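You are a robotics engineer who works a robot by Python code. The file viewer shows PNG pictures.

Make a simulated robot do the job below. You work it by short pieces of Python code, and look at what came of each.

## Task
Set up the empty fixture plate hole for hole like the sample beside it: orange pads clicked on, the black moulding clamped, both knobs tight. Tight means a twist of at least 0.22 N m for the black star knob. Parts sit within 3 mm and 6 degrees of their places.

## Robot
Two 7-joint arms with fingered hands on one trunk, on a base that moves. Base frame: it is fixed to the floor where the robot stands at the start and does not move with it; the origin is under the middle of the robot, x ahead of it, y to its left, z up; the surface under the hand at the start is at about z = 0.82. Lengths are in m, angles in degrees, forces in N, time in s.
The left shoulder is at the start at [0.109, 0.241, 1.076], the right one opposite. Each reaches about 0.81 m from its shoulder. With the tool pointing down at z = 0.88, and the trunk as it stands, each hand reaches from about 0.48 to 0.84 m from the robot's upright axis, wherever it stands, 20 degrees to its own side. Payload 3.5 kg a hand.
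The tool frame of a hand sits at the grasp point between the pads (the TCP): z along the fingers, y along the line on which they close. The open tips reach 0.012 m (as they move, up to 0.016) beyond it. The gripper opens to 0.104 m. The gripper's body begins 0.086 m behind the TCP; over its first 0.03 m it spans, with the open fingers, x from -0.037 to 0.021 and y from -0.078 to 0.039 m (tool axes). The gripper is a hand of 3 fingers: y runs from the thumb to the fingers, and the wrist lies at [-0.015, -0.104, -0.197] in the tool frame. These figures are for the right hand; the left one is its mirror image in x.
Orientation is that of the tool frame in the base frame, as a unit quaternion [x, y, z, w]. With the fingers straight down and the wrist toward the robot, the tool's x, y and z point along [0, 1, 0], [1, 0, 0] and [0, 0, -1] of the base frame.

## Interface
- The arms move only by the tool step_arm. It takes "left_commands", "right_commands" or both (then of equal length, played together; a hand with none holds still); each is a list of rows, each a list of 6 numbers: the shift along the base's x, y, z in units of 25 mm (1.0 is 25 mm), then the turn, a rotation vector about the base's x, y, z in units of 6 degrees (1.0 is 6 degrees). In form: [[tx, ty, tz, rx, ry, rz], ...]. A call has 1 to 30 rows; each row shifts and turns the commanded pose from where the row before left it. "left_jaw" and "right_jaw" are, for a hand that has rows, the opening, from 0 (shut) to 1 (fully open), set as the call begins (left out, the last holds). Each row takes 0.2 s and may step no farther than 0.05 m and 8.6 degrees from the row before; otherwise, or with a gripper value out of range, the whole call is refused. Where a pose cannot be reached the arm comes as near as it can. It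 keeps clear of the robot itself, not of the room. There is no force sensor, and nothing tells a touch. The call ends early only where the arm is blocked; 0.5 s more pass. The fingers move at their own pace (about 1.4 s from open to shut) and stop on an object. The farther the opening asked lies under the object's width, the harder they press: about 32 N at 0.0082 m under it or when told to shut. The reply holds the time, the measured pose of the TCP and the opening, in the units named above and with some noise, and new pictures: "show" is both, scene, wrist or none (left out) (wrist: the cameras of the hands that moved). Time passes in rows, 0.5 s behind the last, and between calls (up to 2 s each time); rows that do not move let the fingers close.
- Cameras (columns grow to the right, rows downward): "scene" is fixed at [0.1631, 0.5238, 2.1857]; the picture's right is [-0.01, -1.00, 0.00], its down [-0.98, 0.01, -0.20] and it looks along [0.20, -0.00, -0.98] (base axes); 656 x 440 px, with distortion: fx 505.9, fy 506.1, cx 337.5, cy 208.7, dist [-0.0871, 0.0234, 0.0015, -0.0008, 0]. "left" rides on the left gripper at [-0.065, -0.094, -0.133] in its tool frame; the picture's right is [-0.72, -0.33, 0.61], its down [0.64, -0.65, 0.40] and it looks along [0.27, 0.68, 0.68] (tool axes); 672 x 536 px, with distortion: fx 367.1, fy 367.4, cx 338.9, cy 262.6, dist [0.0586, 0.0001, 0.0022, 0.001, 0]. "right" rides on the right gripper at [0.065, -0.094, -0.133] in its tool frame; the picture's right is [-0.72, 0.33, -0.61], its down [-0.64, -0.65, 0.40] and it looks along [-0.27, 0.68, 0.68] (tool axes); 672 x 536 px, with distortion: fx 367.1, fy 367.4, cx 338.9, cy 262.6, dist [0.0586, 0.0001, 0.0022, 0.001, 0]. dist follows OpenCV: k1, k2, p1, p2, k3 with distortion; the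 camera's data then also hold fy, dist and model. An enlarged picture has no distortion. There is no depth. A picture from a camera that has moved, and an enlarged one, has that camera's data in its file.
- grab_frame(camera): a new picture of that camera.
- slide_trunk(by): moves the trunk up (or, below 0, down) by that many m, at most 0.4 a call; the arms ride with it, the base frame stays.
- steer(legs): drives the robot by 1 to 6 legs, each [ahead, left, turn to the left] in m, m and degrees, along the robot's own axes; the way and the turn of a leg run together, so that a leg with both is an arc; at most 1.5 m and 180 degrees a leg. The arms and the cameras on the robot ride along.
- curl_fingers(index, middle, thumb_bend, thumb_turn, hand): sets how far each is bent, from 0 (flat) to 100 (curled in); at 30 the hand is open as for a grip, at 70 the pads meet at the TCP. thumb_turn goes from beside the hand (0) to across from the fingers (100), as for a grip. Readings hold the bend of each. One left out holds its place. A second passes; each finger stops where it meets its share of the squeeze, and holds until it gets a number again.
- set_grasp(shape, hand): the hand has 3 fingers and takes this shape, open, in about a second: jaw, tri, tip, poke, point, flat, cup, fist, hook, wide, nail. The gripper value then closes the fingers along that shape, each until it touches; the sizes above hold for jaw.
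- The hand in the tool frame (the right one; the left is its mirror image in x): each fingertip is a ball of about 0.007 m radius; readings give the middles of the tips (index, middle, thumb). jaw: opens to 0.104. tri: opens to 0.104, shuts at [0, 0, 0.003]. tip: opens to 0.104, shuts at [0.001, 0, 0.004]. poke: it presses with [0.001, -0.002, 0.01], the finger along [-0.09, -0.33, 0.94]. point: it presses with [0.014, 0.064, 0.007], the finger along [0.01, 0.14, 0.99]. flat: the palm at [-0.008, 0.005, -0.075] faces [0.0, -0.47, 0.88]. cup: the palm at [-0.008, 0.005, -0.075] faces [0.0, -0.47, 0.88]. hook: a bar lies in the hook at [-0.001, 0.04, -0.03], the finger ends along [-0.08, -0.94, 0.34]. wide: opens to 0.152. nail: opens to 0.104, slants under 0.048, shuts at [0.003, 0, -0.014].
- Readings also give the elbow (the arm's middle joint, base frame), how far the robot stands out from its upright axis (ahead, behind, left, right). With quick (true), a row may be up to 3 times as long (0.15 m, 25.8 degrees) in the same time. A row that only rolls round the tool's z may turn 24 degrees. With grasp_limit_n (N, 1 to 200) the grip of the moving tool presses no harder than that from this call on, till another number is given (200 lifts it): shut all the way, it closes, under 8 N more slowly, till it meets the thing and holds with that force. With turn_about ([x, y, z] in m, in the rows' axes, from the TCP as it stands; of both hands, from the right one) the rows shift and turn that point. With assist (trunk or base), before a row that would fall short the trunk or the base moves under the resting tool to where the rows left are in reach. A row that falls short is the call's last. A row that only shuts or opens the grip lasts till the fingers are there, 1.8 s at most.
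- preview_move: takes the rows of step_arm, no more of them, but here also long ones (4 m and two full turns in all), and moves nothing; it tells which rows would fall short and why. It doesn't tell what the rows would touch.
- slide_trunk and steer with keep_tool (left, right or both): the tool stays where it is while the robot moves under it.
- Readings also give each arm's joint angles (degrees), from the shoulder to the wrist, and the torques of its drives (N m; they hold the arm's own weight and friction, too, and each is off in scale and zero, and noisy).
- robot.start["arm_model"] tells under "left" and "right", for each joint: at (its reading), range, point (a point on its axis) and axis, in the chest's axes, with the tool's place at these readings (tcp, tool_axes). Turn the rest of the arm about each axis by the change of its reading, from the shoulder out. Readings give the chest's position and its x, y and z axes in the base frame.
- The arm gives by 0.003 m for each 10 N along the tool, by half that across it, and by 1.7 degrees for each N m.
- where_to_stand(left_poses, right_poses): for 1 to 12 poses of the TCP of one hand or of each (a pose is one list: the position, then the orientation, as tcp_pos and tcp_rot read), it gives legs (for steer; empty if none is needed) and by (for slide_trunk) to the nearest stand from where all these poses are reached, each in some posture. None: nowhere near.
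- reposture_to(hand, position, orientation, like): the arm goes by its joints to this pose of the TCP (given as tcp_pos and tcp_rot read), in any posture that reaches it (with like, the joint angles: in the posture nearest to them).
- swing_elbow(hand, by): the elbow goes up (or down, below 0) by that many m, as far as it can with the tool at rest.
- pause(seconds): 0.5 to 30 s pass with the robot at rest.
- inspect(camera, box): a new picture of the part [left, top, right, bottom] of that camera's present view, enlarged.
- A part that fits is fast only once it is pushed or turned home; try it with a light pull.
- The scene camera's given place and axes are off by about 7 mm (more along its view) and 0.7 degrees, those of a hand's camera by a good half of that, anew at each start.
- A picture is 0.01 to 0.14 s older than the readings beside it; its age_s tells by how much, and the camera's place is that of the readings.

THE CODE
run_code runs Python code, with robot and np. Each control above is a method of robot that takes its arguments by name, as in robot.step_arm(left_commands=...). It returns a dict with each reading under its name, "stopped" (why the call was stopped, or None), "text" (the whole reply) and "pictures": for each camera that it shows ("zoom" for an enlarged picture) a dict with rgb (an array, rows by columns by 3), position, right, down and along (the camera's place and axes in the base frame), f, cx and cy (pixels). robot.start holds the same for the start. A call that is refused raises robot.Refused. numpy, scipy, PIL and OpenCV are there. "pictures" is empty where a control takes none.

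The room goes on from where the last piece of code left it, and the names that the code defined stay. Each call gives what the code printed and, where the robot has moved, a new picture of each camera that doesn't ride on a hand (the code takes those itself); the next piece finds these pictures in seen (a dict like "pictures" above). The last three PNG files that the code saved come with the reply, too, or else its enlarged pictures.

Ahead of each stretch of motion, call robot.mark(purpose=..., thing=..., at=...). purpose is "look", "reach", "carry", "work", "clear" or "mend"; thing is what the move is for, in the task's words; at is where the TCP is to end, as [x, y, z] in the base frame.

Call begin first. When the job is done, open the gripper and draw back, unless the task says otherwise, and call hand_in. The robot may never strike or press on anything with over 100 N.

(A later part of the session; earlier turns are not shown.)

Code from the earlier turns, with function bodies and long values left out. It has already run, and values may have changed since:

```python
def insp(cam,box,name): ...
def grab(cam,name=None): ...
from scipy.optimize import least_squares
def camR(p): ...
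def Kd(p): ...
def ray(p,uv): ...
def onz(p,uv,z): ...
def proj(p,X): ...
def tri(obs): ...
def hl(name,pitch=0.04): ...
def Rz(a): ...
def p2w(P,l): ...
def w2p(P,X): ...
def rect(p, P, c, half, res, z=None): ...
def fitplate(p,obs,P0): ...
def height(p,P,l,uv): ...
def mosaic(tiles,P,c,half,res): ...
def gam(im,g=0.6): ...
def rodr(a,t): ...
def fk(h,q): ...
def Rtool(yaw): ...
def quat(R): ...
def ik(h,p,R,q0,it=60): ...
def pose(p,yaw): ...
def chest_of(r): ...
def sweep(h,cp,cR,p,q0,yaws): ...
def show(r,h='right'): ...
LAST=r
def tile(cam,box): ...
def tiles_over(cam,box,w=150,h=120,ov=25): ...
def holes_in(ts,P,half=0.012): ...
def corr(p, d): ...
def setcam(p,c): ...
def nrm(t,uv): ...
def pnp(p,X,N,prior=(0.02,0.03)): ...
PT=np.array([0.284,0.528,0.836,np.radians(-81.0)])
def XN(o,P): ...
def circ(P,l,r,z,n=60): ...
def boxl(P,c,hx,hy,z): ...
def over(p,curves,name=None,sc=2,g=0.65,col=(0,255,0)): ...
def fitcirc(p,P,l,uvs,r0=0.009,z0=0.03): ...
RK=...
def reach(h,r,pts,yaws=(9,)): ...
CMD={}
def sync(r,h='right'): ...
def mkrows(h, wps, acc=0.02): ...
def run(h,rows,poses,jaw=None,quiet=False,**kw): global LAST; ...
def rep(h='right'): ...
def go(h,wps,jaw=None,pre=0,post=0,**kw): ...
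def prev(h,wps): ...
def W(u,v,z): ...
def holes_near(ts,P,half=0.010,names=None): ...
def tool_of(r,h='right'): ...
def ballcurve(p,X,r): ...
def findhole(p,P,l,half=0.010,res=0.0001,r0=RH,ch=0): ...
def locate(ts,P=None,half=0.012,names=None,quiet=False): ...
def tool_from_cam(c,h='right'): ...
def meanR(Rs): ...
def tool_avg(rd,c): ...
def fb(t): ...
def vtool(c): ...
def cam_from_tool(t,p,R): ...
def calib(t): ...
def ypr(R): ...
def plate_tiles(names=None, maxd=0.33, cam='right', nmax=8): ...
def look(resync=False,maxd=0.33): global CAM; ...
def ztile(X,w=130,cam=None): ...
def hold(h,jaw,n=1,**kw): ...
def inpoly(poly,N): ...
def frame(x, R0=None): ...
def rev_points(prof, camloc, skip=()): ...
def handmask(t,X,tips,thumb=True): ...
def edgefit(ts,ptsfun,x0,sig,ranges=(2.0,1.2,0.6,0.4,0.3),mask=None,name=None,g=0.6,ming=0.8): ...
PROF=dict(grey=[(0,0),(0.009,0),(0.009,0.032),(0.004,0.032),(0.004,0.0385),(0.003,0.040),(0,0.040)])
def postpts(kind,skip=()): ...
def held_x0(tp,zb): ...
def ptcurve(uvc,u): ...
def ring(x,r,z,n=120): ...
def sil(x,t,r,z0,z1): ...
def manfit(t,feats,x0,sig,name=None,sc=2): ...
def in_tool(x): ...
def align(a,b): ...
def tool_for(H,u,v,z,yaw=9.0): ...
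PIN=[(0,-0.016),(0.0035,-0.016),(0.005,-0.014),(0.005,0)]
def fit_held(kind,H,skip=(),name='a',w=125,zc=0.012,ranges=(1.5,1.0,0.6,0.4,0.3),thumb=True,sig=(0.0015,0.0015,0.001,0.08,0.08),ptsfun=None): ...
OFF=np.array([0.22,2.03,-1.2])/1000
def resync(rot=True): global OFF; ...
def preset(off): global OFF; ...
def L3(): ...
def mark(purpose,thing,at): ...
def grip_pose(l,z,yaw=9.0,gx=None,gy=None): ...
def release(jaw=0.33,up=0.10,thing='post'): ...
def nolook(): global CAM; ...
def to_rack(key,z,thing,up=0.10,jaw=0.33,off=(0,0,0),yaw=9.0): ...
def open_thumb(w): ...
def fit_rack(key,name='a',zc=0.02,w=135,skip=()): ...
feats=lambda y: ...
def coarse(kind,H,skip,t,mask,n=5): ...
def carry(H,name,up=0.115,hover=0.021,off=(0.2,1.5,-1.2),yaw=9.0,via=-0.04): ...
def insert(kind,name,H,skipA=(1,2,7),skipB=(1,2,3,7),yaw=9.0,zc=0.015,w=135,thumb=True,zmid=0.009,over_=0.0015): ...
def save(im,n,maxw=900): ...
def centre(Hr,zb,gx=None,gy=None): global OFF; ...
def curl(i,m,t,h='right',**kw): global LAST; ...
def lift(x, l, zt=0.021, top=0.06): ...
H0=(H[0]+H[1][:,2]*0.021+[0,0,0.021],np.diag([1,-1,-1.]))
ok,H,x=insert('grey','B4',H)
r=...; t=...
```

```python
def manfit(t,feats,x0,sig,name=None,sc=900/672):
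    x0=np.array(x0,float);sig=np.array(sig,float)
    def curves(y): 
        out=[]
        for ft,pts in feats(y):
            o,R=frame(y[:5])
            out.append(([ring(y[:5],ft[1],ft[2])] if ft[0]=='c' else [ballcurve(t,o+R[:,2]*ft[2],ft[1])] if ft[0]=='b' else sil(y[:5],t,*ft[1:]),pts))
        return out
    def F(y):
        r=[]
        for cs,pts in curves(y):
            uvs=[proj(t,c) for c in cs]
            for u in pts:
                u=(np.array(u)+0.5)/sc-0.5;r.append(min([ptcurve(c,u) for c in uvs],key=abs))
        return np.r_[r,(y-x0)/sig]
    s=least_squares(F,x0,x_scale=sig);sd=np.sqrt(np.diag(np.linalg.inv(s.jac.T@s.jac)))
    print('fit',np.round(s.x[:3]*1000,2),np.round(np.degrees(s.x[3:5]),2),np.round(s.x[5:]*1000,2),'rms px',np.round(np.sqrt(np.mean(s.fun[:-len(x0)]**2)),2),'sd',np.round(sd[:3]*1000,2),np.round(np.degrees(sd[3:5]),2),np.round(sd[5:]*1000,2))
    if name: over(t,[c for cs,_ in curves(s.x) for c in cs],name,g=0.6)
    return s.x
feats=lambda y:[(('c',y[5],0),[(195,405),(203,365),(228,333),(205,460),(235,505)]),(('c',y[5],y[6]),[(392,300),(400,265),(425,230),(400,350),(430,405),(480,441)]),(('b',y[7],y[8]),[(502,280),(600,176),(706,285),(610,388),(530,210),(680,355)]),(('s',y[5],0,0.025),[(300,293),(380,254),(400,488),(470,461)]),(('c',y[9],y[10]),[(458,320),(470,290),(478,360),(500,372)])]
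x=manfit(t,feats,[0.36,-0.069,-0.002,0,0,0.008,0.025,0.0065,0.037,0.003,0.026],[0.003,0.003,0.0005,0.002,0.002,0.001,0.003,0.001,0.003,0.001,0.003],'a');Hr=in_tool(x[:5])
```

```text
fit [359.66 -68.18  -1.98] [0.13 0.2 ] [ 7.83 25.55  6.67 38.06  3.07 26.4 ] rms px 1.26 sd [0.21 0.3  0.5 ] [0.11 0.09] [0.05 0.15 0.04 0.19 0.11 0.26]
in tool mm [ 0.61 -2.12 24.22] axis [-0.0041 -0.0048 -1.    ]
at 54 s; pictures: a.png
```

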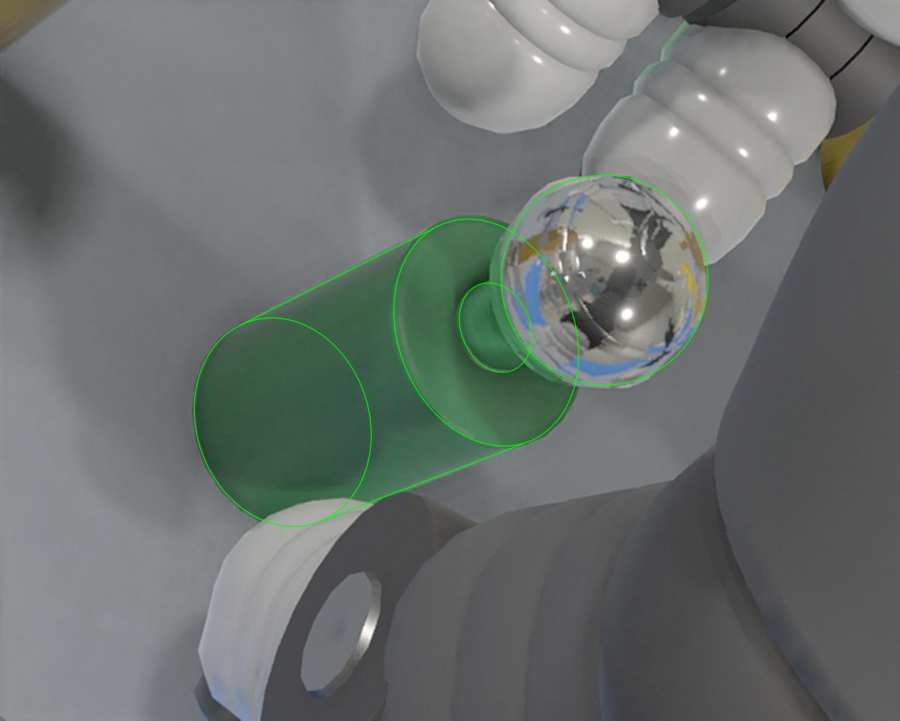

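```python
_ball=[(0.0066*np.cos(a),0.038+0.0066*np.sin(a)) for a in np.linspace(-1.1,1.57,8)]
PROF['green']=PIN+[(0.0079,0),(0.0079,0.0255),(0.007,0.0264),(0.003,0.0264)]+_ball
def ballpts(c,z,r):
    X=np.array([0,0,z]);P=ballcurve(dict(position=c),X,r)[:-1];v=(X-c)/np.linalg.norm(X-c);T=np.cross(v,P-X);return P,T/np.linalg.norm(T,axis=1,keepdims=True)
SK=dict(grey=(7,),green=(6,)+tuple(range(8,16)))
def postpts(kind,skip=()):
    def f(c):
        P,T=rev_points(PROF[kind],c,tuple(skip)+SK[kind]+(1,))
        if kind=='green': P2,T2=ballpts(c,0.038,0.0066);P=np.vstack([P,P2]);T=np.vstack([T,T2])
        return P,T
    return f
def sunk(kind):
    g=postpts(kind)
    def f(c):
        P,T=g(c);k=P[:,2]>-0.0002;return P[k],T[k]
    return f
def thumbmask():
    # thumb outline traced on the curl grip, moved with the thumb's tip
    return open_thumb(0)
def grip_and_lift(kind,key,Hr,zb,bend,zt,top=0.06,w=135):
    Hr=centre(Hr,zb);curl(*bend);nolook();th=thumbmask()
    x,t=fit_held(kind,Hr,zc=zb*0.8,ranges=(3,2,1.2,0.6,0.4,0.3),ptsfun=sunk(kind),thumb=th,name='a',w=w);H=in_tool(x);at=H[0]+H[1][:,2]*zt;print('at tips',at*1000)
    if np.linalg.norm(at[:2])>0.003 or np.abs(x[3:5]).max()>np.radians(6): print('ODD GRIP');return False,H,x
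    return True,H,x
def after_lift(kind,H,zt,w=135,name='b'):
    nolook();H0=(H[0]+H[1][:,2]*zt+[0,0,zt],np.diag([1,-1,-1.]))
    x,t=fit_held(kind,H0,zc=zt*0.6,ranges=(3,2,1.2,0.6,0.4,0.3),sig=(0.003,0.003,0.001,0.1,0.1),thumb=thumbmask(),name=name,w=w);H=in_tool(x);print('at tips',(H[0]+H[1][:,2]*zt)*1000,LAST['right_bend']);return H
ok,H,x=grip_and_lift('green','green1',Hr,0.019,(66.5,69,66.3),0.0155)
if ok:
    mark('carry','green post to hole A2',W(-0.12,-0.08,0.019));lift(x,None,0.0155);H=after_lift('green',H,0.0155)
```

```text
centre by [-1.11 -2.12 -5.22]
t 55.8 tcp(plate) mm [358.9 -68.5  17.1] read-cmd mm [ 3.7  0.1 -0.7] deg [-0.1   0.24 -0.08] w 0.011
   tips [[0.0061, 0.0134, 0.0044], [-0.0107, 0.0089, 0.0043], [0.0003, -0.0127, 0.0032]] q [74.6, 78.4, -99.2, 98.7, 50.8, -30.1, 45.8] tq [7.76, 4.4, 5.99, -0.04, -0.25, 0.57, -0.02] chestz 1.2322
   bend [66.0, 69.0, 67.0, 100.0] None
read tcp(plate) mm [359.11 -68.73  16.78] ypr [ 8.98  0.13 -0.02] read-cmd(plate) [ 0.71  3.39 -0.99]
fit mm [359.77 -67.65  -1.76] tilt deg [ 0.13 -0.22] inl 0.73 142 sd [0.16 0.29 0.44] [0.25 0.19]
in tool mm [-0.66  1.13 18.54] axis [ 0.0034 -0.0046 -1.    ]
at tips [-0.6044  1.0574  3.0403]
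t 57.2 tcp(plate) mm [359.6 -69.7  74.7] read-cmd mm [ 2.5 -0.8 -3.1] deg [-0.1   0.24 -0.08] w 0.0108
   tips [[0.0083, 0.0112, 0.0029], [-0.0098, 0.0083, 0.0038], [0.0, -0.0132, 0.0035]] q [80.0, 83.2, -95.0, 104.5, 59.5, -38.3, 37.9] tq [7.33, 3.21, 6.24, 0.21, -0.04, 0.47, -0.13] chestz 1.2322
read tcp(plate) mm [359.56 -69.59  75.08] ypr [ 8.98  0.12 -0.02] read-cmd(plate) [ 1.08  2.49 -2.69]
fit mm [359.52 -69.26  56.5 ] tilt deg [-0.52  1.98] inl 0.77 175 sd [0.15 0.25 0.42] [0.18 0.13]
in tool mm [ 0.05  0.36 18.58] axis [-0.0349  0.0071 -0.9994]
at tips [-0.4937  0.4756  3.0927] [68.0, 69.0, 66.0, 100.0]
at 57 s; pictures: scene, a.png, b.png
```

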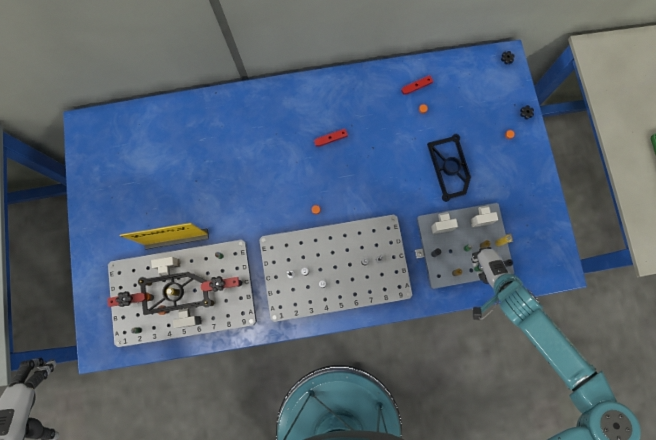

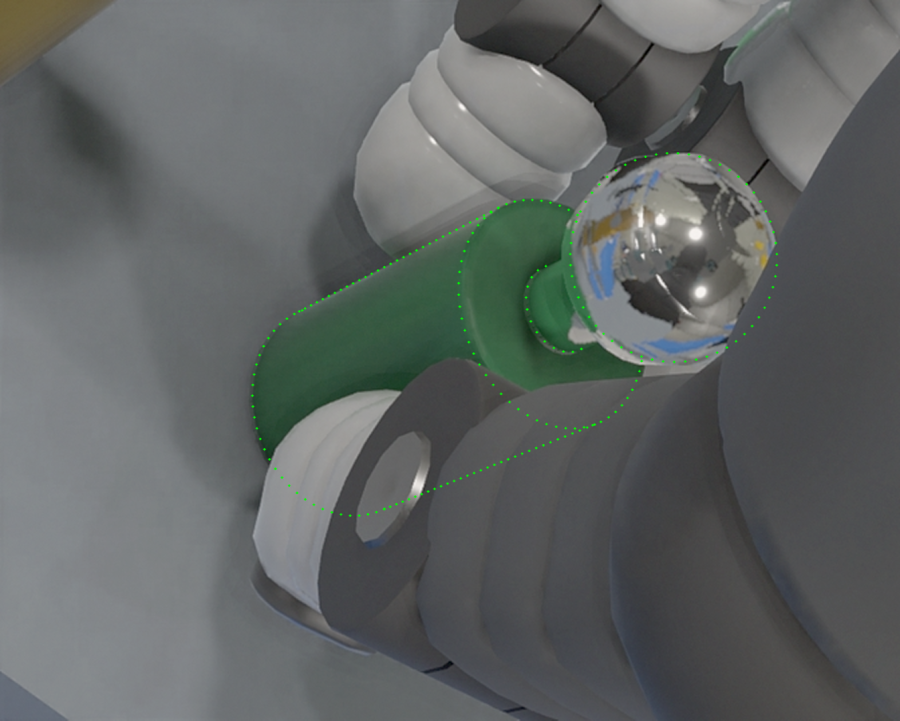

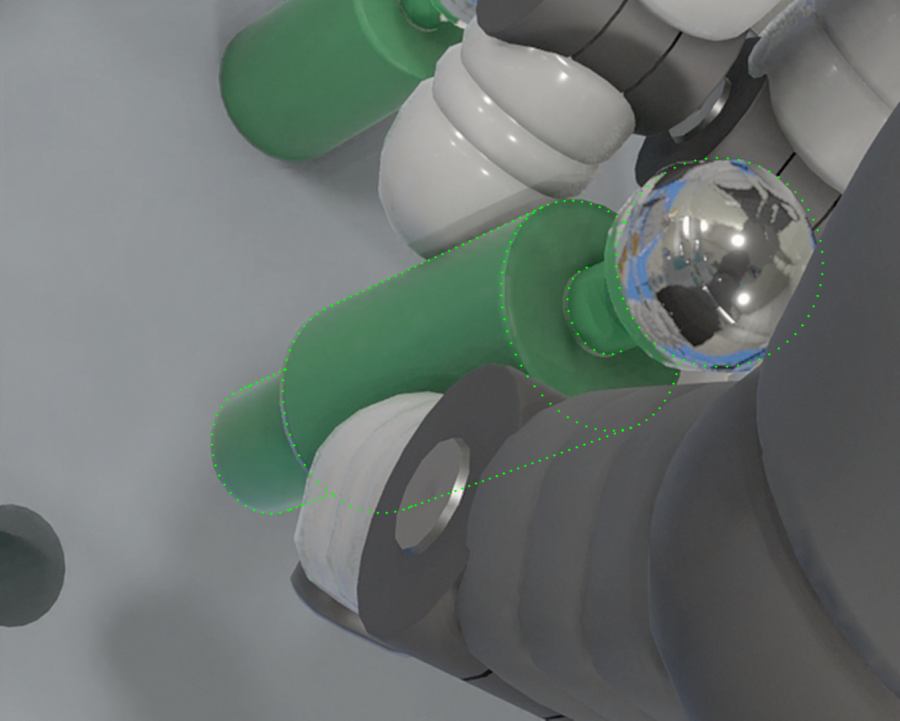

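```python
def preset(off):
    if off is None: return
    CMD['right'][0]=CMD['right'][0]+Rz(PT[3])@(np.array(off)/1000)
r=carry(H,'A2',off=(0.5,1.5,-1.0),via=-0.075);print(r['right_bend'])
look();x,t=fit_held('green',H,zc=0.012,w=135,ranges=(2.5,1.5,1,0.6,0.4,0.3),thumb=thumbmask());H=in_tool(x)
```

```text
t 61.0 tcp(plate) mm [-120.5  -80.2   41.7] read-cmd mm [ 0.3 -0.   2.1] deg [-0.    0.24  0.  ] w 0.0107
   tips [[0.0083, 0.0112, 0.0029], [-0.0098, 0.0083, 0.0038], [0.0001, -0.0133, 0.0031]] q [77.4, 7.2, -98.0, 95.2, 33.2, -86.1, 95.2] tq [11.97, -0.88, 6.19, 1.25, -0.57, 0.03, -0.12] chestz 1.2311
[68.0, 69.0, 66.0, 100.0]
11 holes d [ 1.68  0.13 -0.57] [0.119 0.053 0.058] e mm 0.012 r 5.236
visual tcp(plate) mm [-120.19  -79.14   41.17] ypr [ 8.96 -0.07 -1.9 ] vis-cmd(plate) mm [0.41 1.35 1.6 ]
fit mm [-119.72  -78.68   22.56] tilt deg [-0.43  0.23] inl 0.78 175 sd [0.18 0.28 0.45] [0.2  0.13]
in tool mm [ 0.15  0.43 18.62] axis [-0.0372  0.0088 -0.9993]
at 61 s; pictures: scene, a.png
```

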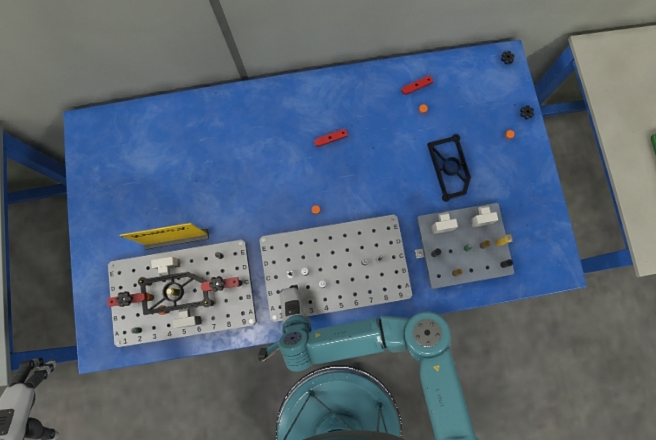

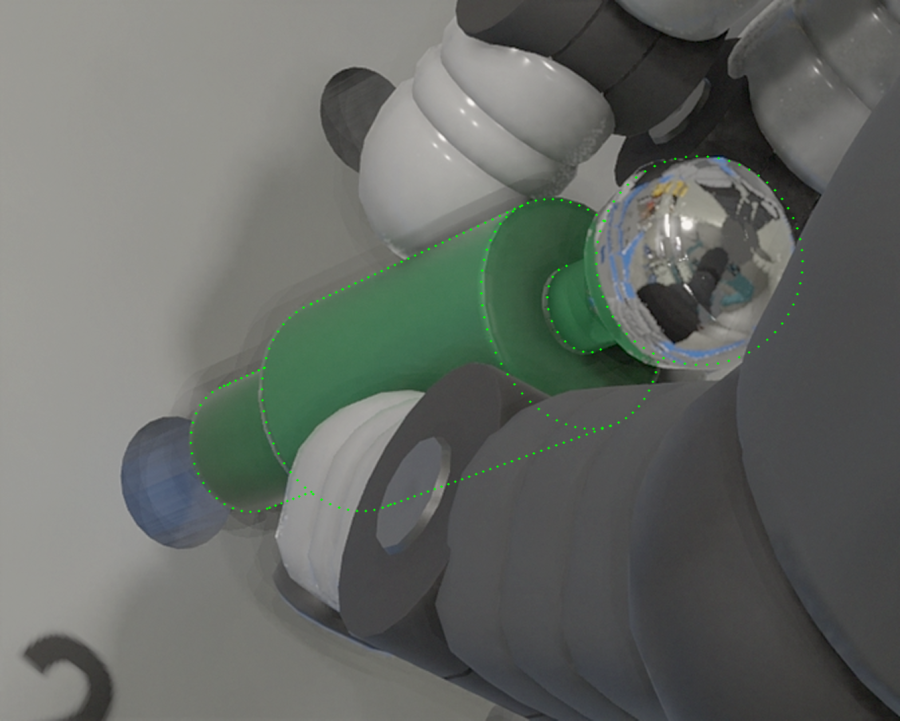

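```python
def insert(kind,name,H,yaw=9.0,zc=0.015,w=135,zmid=0.009,over_=0.0015,bias=(-0.0005,0)):
    resync();h=hl(name);z0=w2p(PT,CMD['right'][0]+CMD['right'][1]@H[0])[2];th=thumbmask()
    p1,R1_=tool_for(H,h[0]+bias[0],h[1]+bias[1],min(z0,0.0195),yaw);p2,_=tool_for(H,h[0]+bias[0],h[1]+bias[1],zmid,yaw)
    go('right',[(p1,R1_,0.0025),(p1-[0,0,0.0005],R1_,0.0007),(p2,R1_,0.003)],quiet=True)
    look();x,t=fit_held(kind,H,zc=zc,w=w,thumb=th,name=None,ptsfun=sunk(kind));H2=in_tool(x)
    e=x[:2]-h[:2]
    if x[2]>zmid+0.0025 or np.linalg.norm(e)>0.0016 or np.abs(x[3:5]).max()>np.radians(4):
        fit_held(kind,H,zc=zc,w=w,thumb=th,name='a',ptsfun=sunk(kind));print('NOT IN AS EXPECTED');return False,H2,x
    mark('work','press %s post home in %s'%(kind,name),CMD['right'][0]-[0,0,x[2]+over_])
    go('right',[(CMD['right'][0]+Rz(PT[3])@np.r_[-0.5*e,-x[2]-over_],None,0.004)],quiet=True)
    look();x,t=fit_held(kind,H2,zc=zc,w=w,thumb=thumbmask(),name='a',ranges=(2,1.2,0.6,0.4,0.3),ptsfun=sunk(kind));H2=in_tool(x)
    return abs(x[2])<0.0012,H2,x
def fit_rack(key,name='b',zc=0.02,w=135):
    kind=key.rstrip('123');l=RK[key]
    t=ztile(W(l[0],l[1],zc),w=w,cam=CAM);tips=LAST['right_fingertips'];th=open_thumb(0)
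    x=edgefit(t,sunk(kind),[l[0],l[1]+0.0015,-0.002,0,0],[0.003,0.003,0.0005,0.01,0.01],ranges=(3,2,1.2,0.6,0.4,0.3),mask=lambda t,X:handmask(t,X,tips,th),name=name)
    return x,in_tool(x)
ok,H,x=insert('green','A2',H);print(ok)
if ok:
    release(0.31)
    r=to_rack('green2',0.017,'green post in the rack',off=(0,0,-0.5),jaw=0.31)
    nolook();x,Hr=fit_rack('green2')
```

```text
OFF [ 0.11 -0.15  1.1 ]
11 holes d [ 0.44 -1.35  0.  ] [-0.024  0.099 -0.   ] e mm 0.015 r 5.239
visual tcp(plate) mm [-120.01  -80.22   26.5 ] ypr [ 8.96 -0.47 -2.48] vis-cmd(plate) mm [ 1.02  0.38 -1.11]
fit mm [-119.33  -79.57    7.05] tilt deg [-1.22  0.4 ] inl 0.68 146 sd [0.21 0.32 0.51] [0.25 0.19]
in tool mm [ 0.16  0.5  19.46] axis [-0.0503  0.0295 -0.9983]
11 holes d [ 0.98 -0.58  0.69] [ 0.04   0.021 -0.01 ] e mm 0.013 r 5.238
visual tcp(plate) mm [-121.13  -80.25   18.3 ] ypr [ 8.95 -0.55 -2.47] vis-cmd(plate) mm [ 0.24  0.57 -0.76]
fit mm [-120.74  -78.84   -0.26] tilt deg [1.45 1.28] inl 0.67 144 sd [0.22 0.36 0.49] [0.26 0.23]
in tool mm [ 0.41  1.24 18.58] axis [-0.0655 -0.0158 -0.9977]
True
t 68.4 tcp(plate) mm [358.9 -10.7  15.3] read-cmd mm [-0.8  0.4 -1.7] deg [-0.4  -0.11 -0.08] w 0.0315
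   tips [[0.0055, 0.0236, 0.0039], [-0.0113, 0.0226, 0.0045], [0.0, -0.024, 0.002]] q [78.7, 68.8, -100.6, 85.7, 60.5, -29.7, 37.5] tq [9.26, 3.09, 5.8, 0.16, -0.15, 0.42, -0.02] chestz 1.2291
read tcp(plate) mm [359.09 -10.6   14.34] ypr [ 8.98  0.   -0.21] read-cmd(plate) [-0.41 -0.6  -2.66]
fit mm [360.69  -9.07  -1.82] tilt deg [-0.22  0.07] inl 0.74 199 sd [0.13 0.17 0.29] [0.17 0.13]
in tool mm [-1.53  1.53 16.17] axis [-0.0048  0.0038 -1.    ]
at 68 s; pictures: scene, a.png, b.png
```

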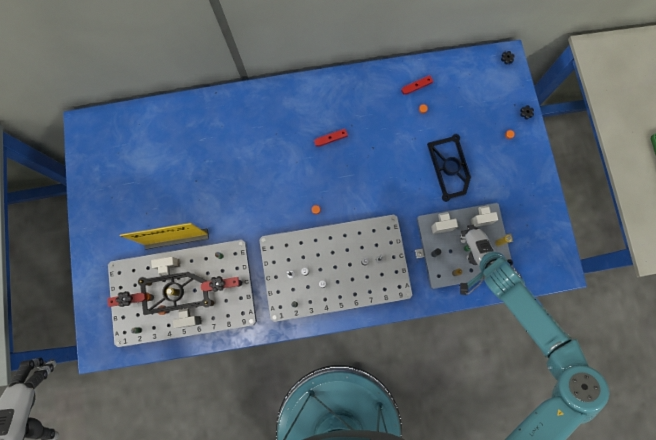

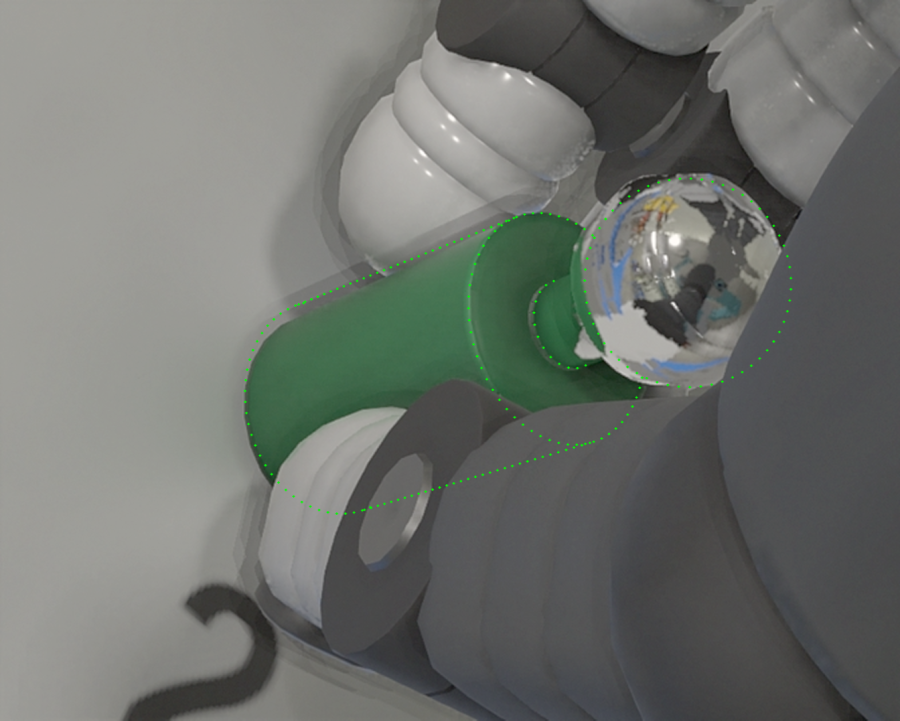

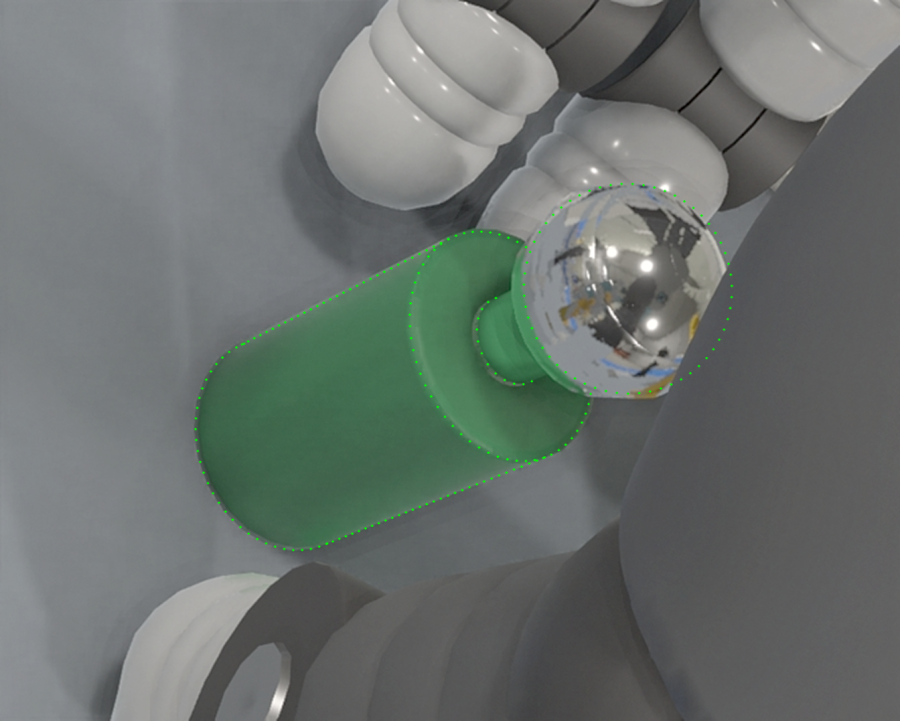

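```python
GX,GY=-0.0005,0.0005
ok,H,x=grip_and_lift('green','green2',Hr,0.018,(66.5,69,66.3),0.0145)
if ok:
    mark('carry','green post to hole E8',W(0.12,0.08,0.019));lift(x,None,0.0145,top=0.07);H=after_lift('green',H,0.0145,name=None)
    if np.linalg.norm((H[0]+H[1][:,2]*0.0145)[:2])<0.003:
        r=carry(H,'E8',off=(0,0,-1.5),via=None)
        look();x,t=fit_held('green',H,zc=0.012,w=135,ranges=(2.5,1.5,1,0.6,0.4,0.3),thumb=thumbmask(),name='b');H=in_tool(x)
```

```text
centre by [1.03 1.03 1.83]
t 70.2 tcp(plate) mm [359.3  -9.2  16.7] read-cmd mm [-0.4  1.2 -2.1] deg [-0.4  -0.11 -0.08] w 0.0112
   tips [[0.0061, 0.0112, 0.0037], [-0.0109, 0.008, 0.0039], [0.0011, -0.0137, 0.0032]] q [78.9, 68.9, -100.5, 85.6, 60.9, -29.9, 37.0] tq [9.42, 3.48, 5.37, -0.11, -0.03, 0.32, -0.04] chestz 1.2291
   bend [66.0, 69.0, 67.0, 100.0] None
read tcp(plate) mm [359.05  -9.02  16.59] ypr [ 8.96 -0.05 -0.21] read-cmd(plate) [-1.49 -0.05 -2.24]
fit mm [359.69  -8.57  -1.81] tilt deg [0.77 0.45] inl 0.77 137 sd [0.19 0.32 0.5 ] [0.25 0.17]
in tool mm [-0.58  0.44 18.41] axis [-0.0115 -0.0126 -0.9999]
at tips [-0.7445  0.2568  3.9082]
t 71.8 tcp(plate) mm [361.6  -9.   88.3] read-cmd mm [-0.1 -1.3 -0.5] deg [-0.4  -0.11 -0.08] w 0.0114
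   tips [[0.0059, 0.0113, 0.0029], [-0.0101, 0.0094, 0.0043], [0.0, -0.0124, 0.0032]] q [85.7, 73.9, -96.1, 92.1, 67.2, -40.2, 30.8] tq [10.09, 2.02, 6.64, 0.01, 0.04, 0.57, -0.05] chestz 1.2291
read tcp(plate) mm [361.1   -9.91  88.1 ] ypr [ 8.95 -0.03 -0.19] read-cmd(plate) [ 0.73 -1.21 -0.73]
fit mm [361.57  -8.23  69.77] tilt deg [2.32 1.72] inl 0.84 164 sd [0.18 0.3  0.48] [0.18 0.13]
in tool mm [-0.4   1.68 18.34] axis [-0.0334 -0.04   -0.9986]
at tips [-0.8884  1.0967  3.8562] [67.0, 69.0, 67.0, 100.0]
Traceback (most recent call last):
  File "code53", line 7, in <module>
    r=carry(H,'E8',off=(0,0,-1.5),via=None)
  File "code40", line 4, in carry
    wps=[(W(l[0],l[1],max(l[2],up-0.012)),None,0.03),(W(l[0]-0.03,l[1]+(via-l[1])*0.2,up),None,0.04)]
                                                                        ~~~^~~~~
TypeError: unsupported operand type(s) for -: 'NoneType' and 'float'
at 72 s; pictures: scene, a.png
```

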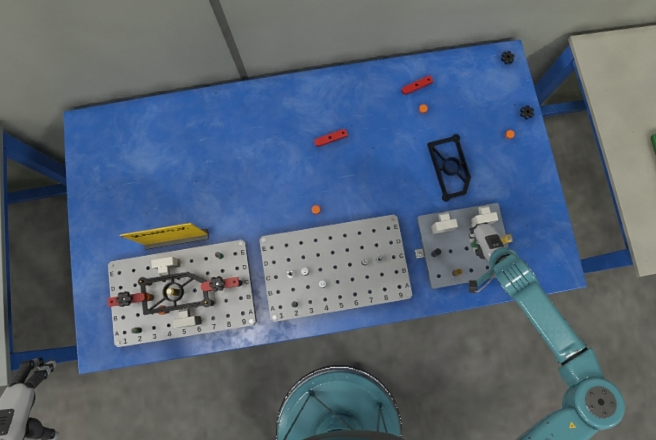

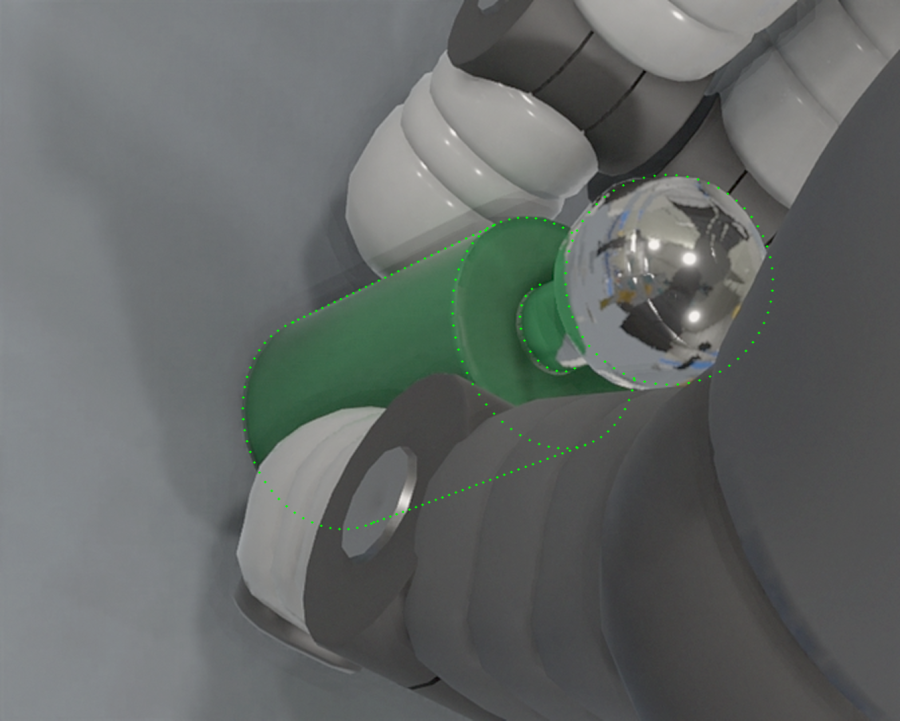

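```python
r=carry(H,'E8',off=None,via=0.05)
look();x,t=fit_held('green',H,zc=0.012,w=135,ranges=(2.5,1.5,1,0.6,0.4,0.3),thumb=thumbmask(),name='b');H=in_tool(x)
```

```text
t 74.6 tcp(plate) mm [120.4  78.4  39. ] read-cmd mm [-0.4 -1.4 -0.4] deg [ 0.05  0.05 -0.15] w 0.0113
   tips [[0.0059, 0.0113, 0.0029], [-0.0101, 0.0094, 0.0043], [0.0, -0.0124, 0.0032]] q [83.3, 33.1, -97.6, 75.2, 51.0, -52.8, 59.4] tq [14.9, 1.31, 6.06, 0.79, -0.31, 0.33, -0.03] chestz 1.2306
7 holes d [-0.15 -0.43  0.65] [ 0.069 -0.093  0.095] e mm 0.011 r 5.252
visual tcp(plate) mm [120.51  78.81  39.91] ypr [ 8.86  2.28 -1.88] vis-cmd(plate) mm [ 1.53 -0.25  0.54]
fit mm [121.55  79.78  21.65] tilt deg [ 0.08 -0.01] inl 0.8 163 sd [0.22 0.31 0.54] [0.19 0.14]
in tool mm [-0.43  1.69 18.23] axis [-0.0325 -0.0411 -0.9986]
at 75 s; pictures: scene, b.png
```

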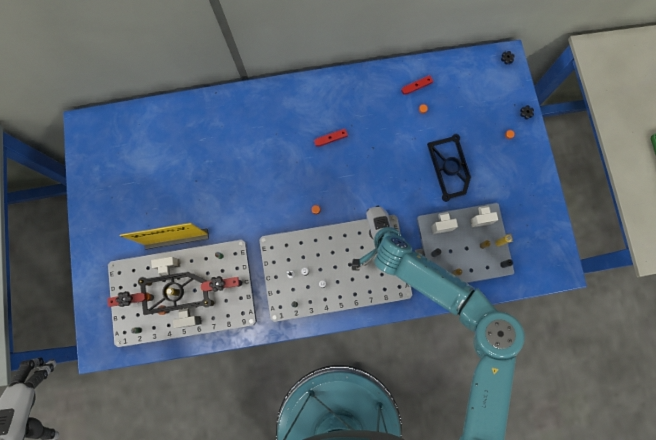

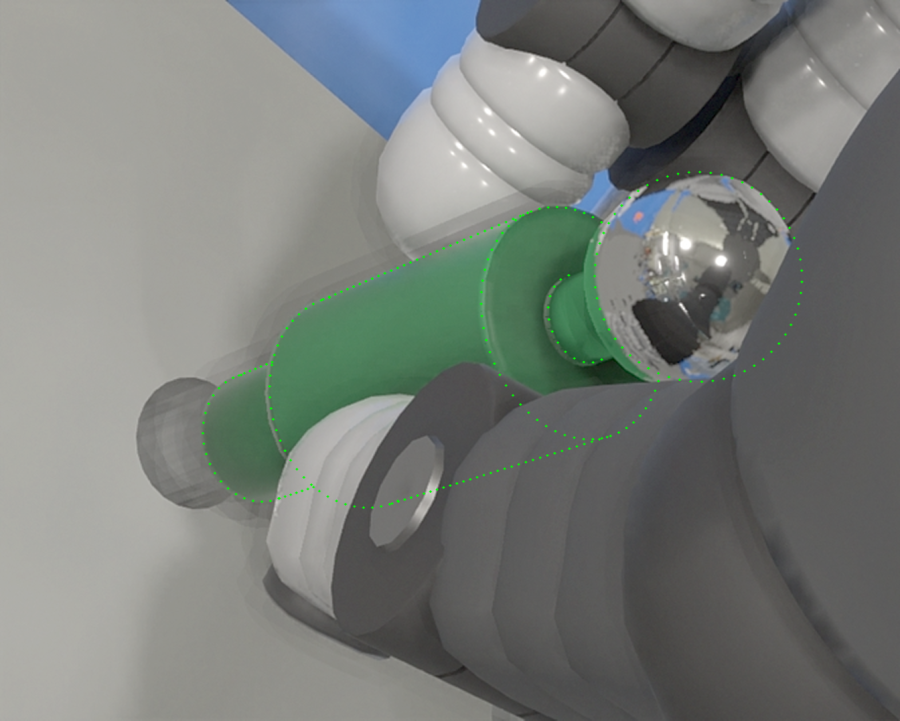

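```python
ok,H,x=insert('green','E8',H,bias=(0,0));print(ok)
PROF['black']=PIN+[(0.009,0),(0.009,0.0515),(0.003,0.0515),(0.003,0.064),(0.002,0.066),(0,0.066)];SK['black']=(7,)
if ok:
    release(0.31)
    r=to_rack('black1',0.033,'black post in the rack',off=(0,0,-0.5),jaw=0.31)
    nolook();t=ztile(W(0.27,-0.01,0.032),w=165,cam=CAM)
    over(t,[circ(PT,RK['black1'],0.009,-0.002),circ(PT,RK['black1'],0.009,0.0495),circ(PT,RK['black1'],0.003,0.0495),circ(PT,RK['black1'],0.002,0.064)],'b',g=0.5)
```

```text
OFF [ 1.64 -0.39  1.65]
7 holes d [-0.71 -1.21  0.35] [ 0.002  0.048 -0.016] e mm 0.009 r 5.255
visual tcp(plate) mm [118.68  78.91  26.98] ypr [ 8.87  2.21 -1.86] vis-cmd(plate) mm [-0.29 -0.15 -0.28]
fit mm [119.82  80.03   8.23] tilt deg [ 0.16 -0.46] inl 0.74 137 sd [0.17 0.25 0.43] [0.21 0.18]
in tool mm [-0.53  1.85 18.72] axis [-0.0245 -0.0414 -0.9988]
7 holes d [-0.42 -1.   -0.25] [ 0.003 -0.022  0.096] e mm 0.01 r 5.255
visual tcp(plate) mm [118.49  78.68  17.91] ypr [ 8.84  2.14 -1.96] vis-cmd(plate) mm [-0.57 -0.36  0.37]
fit mm [119.73  79.91  -0.1 ] tilt deg [ 0.75 -0.94] inl 0.73 139 sd [0.19 0.29 0.5 ] [0.22 0.17]
in tool mm [-0.63  1.9  17.98] axis [-0.0179 -0.0506 -0.9986]
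True
t 80.3 tcp(plate) mm [267.5  -9.7  33.6] read-cmd mm [0.5 2.1 0.6] deg [-0.47 -0.2   0.08] w 0.0309
   tips [[0.0068, 0.0228, 0.0038], [-0.0106, 0.0233, 0.0036], [-0.0004, -0.0238, 0.0029]] q [79.0, 64.1, -98.2, 97.8, 45.3, -42.1, 57.0] tq [9.44, 2.95, 5.76, 0.7, -0.3, 0.43, -0.05] chestz 1.2321
read tcp(plate) mm [267.6   -9.86  33.34] ypr [ 9.08 -0.07 -0.22] read-cmd(plate) [-1.9   0.64  0.34]
at 80 s; pictures: scene, a.png, b.png
```

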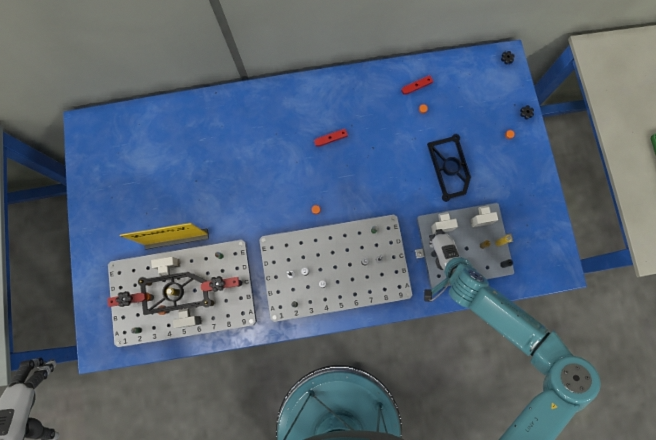

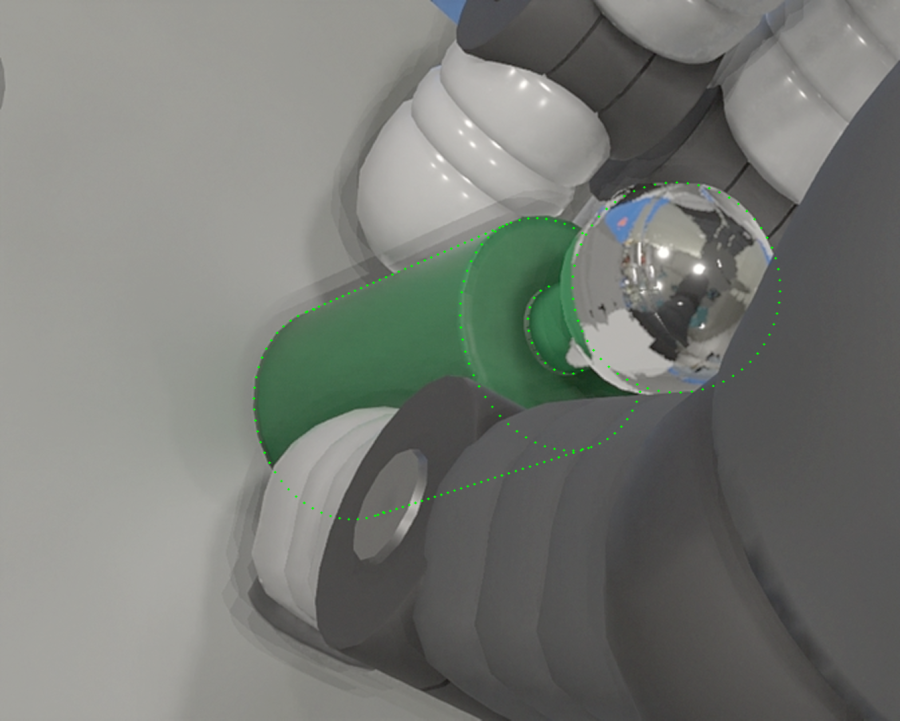

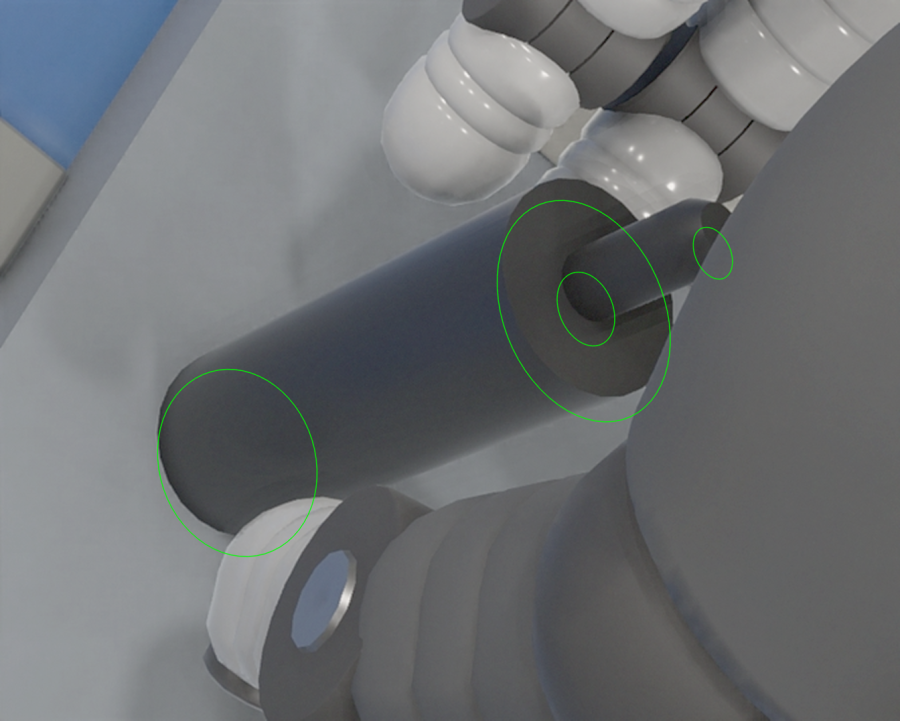

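```python
feats=lambda y:[(('c',y[5],0),[(158,425),(165,390),(190,362),(165,470),(190,510),(220,532)]),(('c',y[5],y[6]),[(503,250),(512,210),(560,178),(620,200),(515,310),(560,375),(610,397)]),(('s',y[5],0,0.05),[(300,308),(450,232),(420,470),(530,423)]),(('c',y[7],y[6]),[(562,275),(572,252),(575,305),(598,321)]),(('s',y[7],0.05,0.065),[(650,216),(660,297)]),(('c',y[8],y[9]),[(699,220),(714,203),(705,238)])]
x=manfit(t,feats,[0.27,-0.009,-0.002,0,0,0.009,0.051,0.003,0.002,0.066],[0.003,0.003,0.0005,0.002,0.002,0.0005,0.003,0.001,0.001,0.003],'a');Hr=in_tool(x[:5])
```

```text
fit [268.9   -8.52  -1.99] [0.1  0.14] [ 8.79 52.48  2.93  1.89 67.  ] rms px 1.25 sd [0.21 0.3  0.49] [0.1  0.08] [0.05 0.22 0.05 0.09 0.27]
in tool mm [-1.16  1.3  35.34] axis [-0.0062 -0.0005 -1.    ]
at 80 s; pictures: a.png
```

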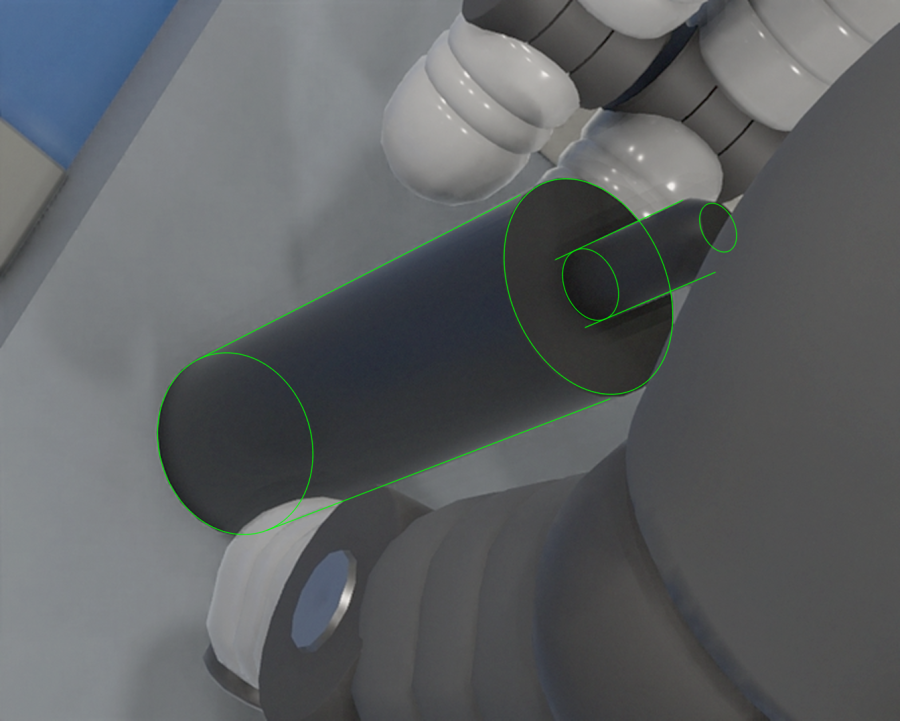

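```python
PROF['black']=PIN+[(0.0089,0),(0.0089,0.052),(0.00295,0.052),(0.00295,0.0635),(0.0019,0.0665),(0,0.0665)]
def pick_carry(kind,key,name,Hr,zb,bend,via,up=0.125,off=None,w=165,top=0.06):
    zt=zb-0.0035;h=hl(name)
    ok,H,x=grip_and_lift(kind,key,Hr,zb,bend,zt,w=w)
    if not ok: return False,H
    mark('carry','%s post to hole %s'%(kind,name),W(h[0],h[1],zb));lift(x,None,zt,top=top);H=after_lift(kind,H,zt,w=w,name='b')
    if np.linalg.norm((H[0]+H[1][:,2]*zt)[:2])>0.003 or abs(H[1][2,2])<np.cos(np.radians(7)): print('SHIFTED');return False,H
    carry(H,name,off=off,via=via,up=up)
    look();x,t=fit_held(kind,H,zc=zb*0.6,w=w,ranges=(2.5,1.5,1,0.6,0.4,0.3),thumb=thumbmask(),name='b');return True,in_tool(x)
ok,H=pick_carry('black','black1','C9',Hr,0.0353,(65.7,68.3,65.5),via=0.0,up=0.105,off=(-1,0,0),top=0.05)
```

```text
centre by [ 0.66  0.8  -0.04]
t 82.2 tcp(plate) mm [267.9  -9.9  33.5] read-cmd mm [-0.6  2.2  0.5] deg [-0.48 -0.04  0.08] w 0.0142
   tips [[0.0064, 0.0137, 0.0039], [-0.0099, 0.0098, 0.0026], [0.0007, -0.0137, 0.0032]] q [79.0, 64.0, -98.1, 97.5, 45.5, -42.0, 56.9] tq [10.24, 2.59, 6.18, 0.67, -0.31, 0.45, -0.03] chestz 1.2321
   bend [64.0, 69.0, 65.0, 100.0] None
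read tcp(plate) mm [268.14 -10.5   32.97] ypr [ 9.07  0.   -0.23] read-cmd(plate) [-2.02 -0.8   0.01]
fit mm [269.18  -9.7   -1.44] tilt deg [ 0.08 -1.8 ] inl 0.88 203 sd [0.11 0.17 0.31] [0.11 0.1 ]
in tool mm [-0.9   0.8  34.41] axis [ 0.0275 -0.0014 -0.9996]
at tips [-0.0217  0.756   2.6228]
t 83.6 tcp(plate) mm [267.9 -11.7  82.5] read-cmd mm [-2.6  3.1 -0.5] deg [-0.31 -0.19  0.08] w 0.0137
   tips [[0.007, 0.0128, 0.0036], [-0.0104, 0.0089, 0.0043], [0.0012, -0.0149, 0.0032]] q [83.8, 67.3, -95.5, 102.7, 51.3, -48.1, 52.5] tq [10.86, 2.05, 6.84, 0.34, -0.21, 0.41, -0.09] chestz 1.2321
read tcp(plate) mm [267.37 -12.38  82.98] ypr [ 9.05 -0.07 -0.18] read-cmd(plate) [-3.98 -2.74  0.03]
fit mm [266.91 -12.68  48.6 ] tilt deg [0.25 0.65] inl 0.86 210 sd [0.1  0.17 0.31] [0.12 0.08]
in tool mm [ 0.57 -0.34 34.39] axis [-0.0146 -0.0031 -0.9999]
at tips [ 0.1089 -0.4365  2.5887] [65.0, 68.0, 65.0, 100.0]
t 85.2 tcp(plate) mm [159.8  -0.1  56.9] read-cmd mm [-0.6  0.2  1.5] deg [-0.11 -0.12  0.17] w 0.0137
   tips [[0.007, 0.0128, 0.0036], [-0.0104, 0.0089, 0.0043], [-0.0004, -0.0151, 0.0036]] q [82.2, 51.5, -97.0, 102.9, 41.0, -57.5, 69.3] tq [11.49, 2.13, 6.57, 0.86, -0.61, 0.35, -0.05] chestz 1.2324
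15 holes d [-0.37  0.19  1.51] [-0.046  0.098 -0.06 ] e mm 0.017 r 5.242
visual tcp(plate) mm [160.53  -1.08  57.54] ypr [ 9.18  0.1  -0.96] vis-cmd(plate) mm [ 0.46 -1.52  2.15]
fit mm [160.55  -1.54  23.05] tilt deg [-0.08 -0.16] inl 0.83 204 sd [0.11 0.18 0.34] [0.13 0.09]
in tool mm [ 0.56 -0.4  34.49] axis [-0.0141 -0.0003 -0.9999]
at 85 s; pictures: scene, a.png, b.png
```

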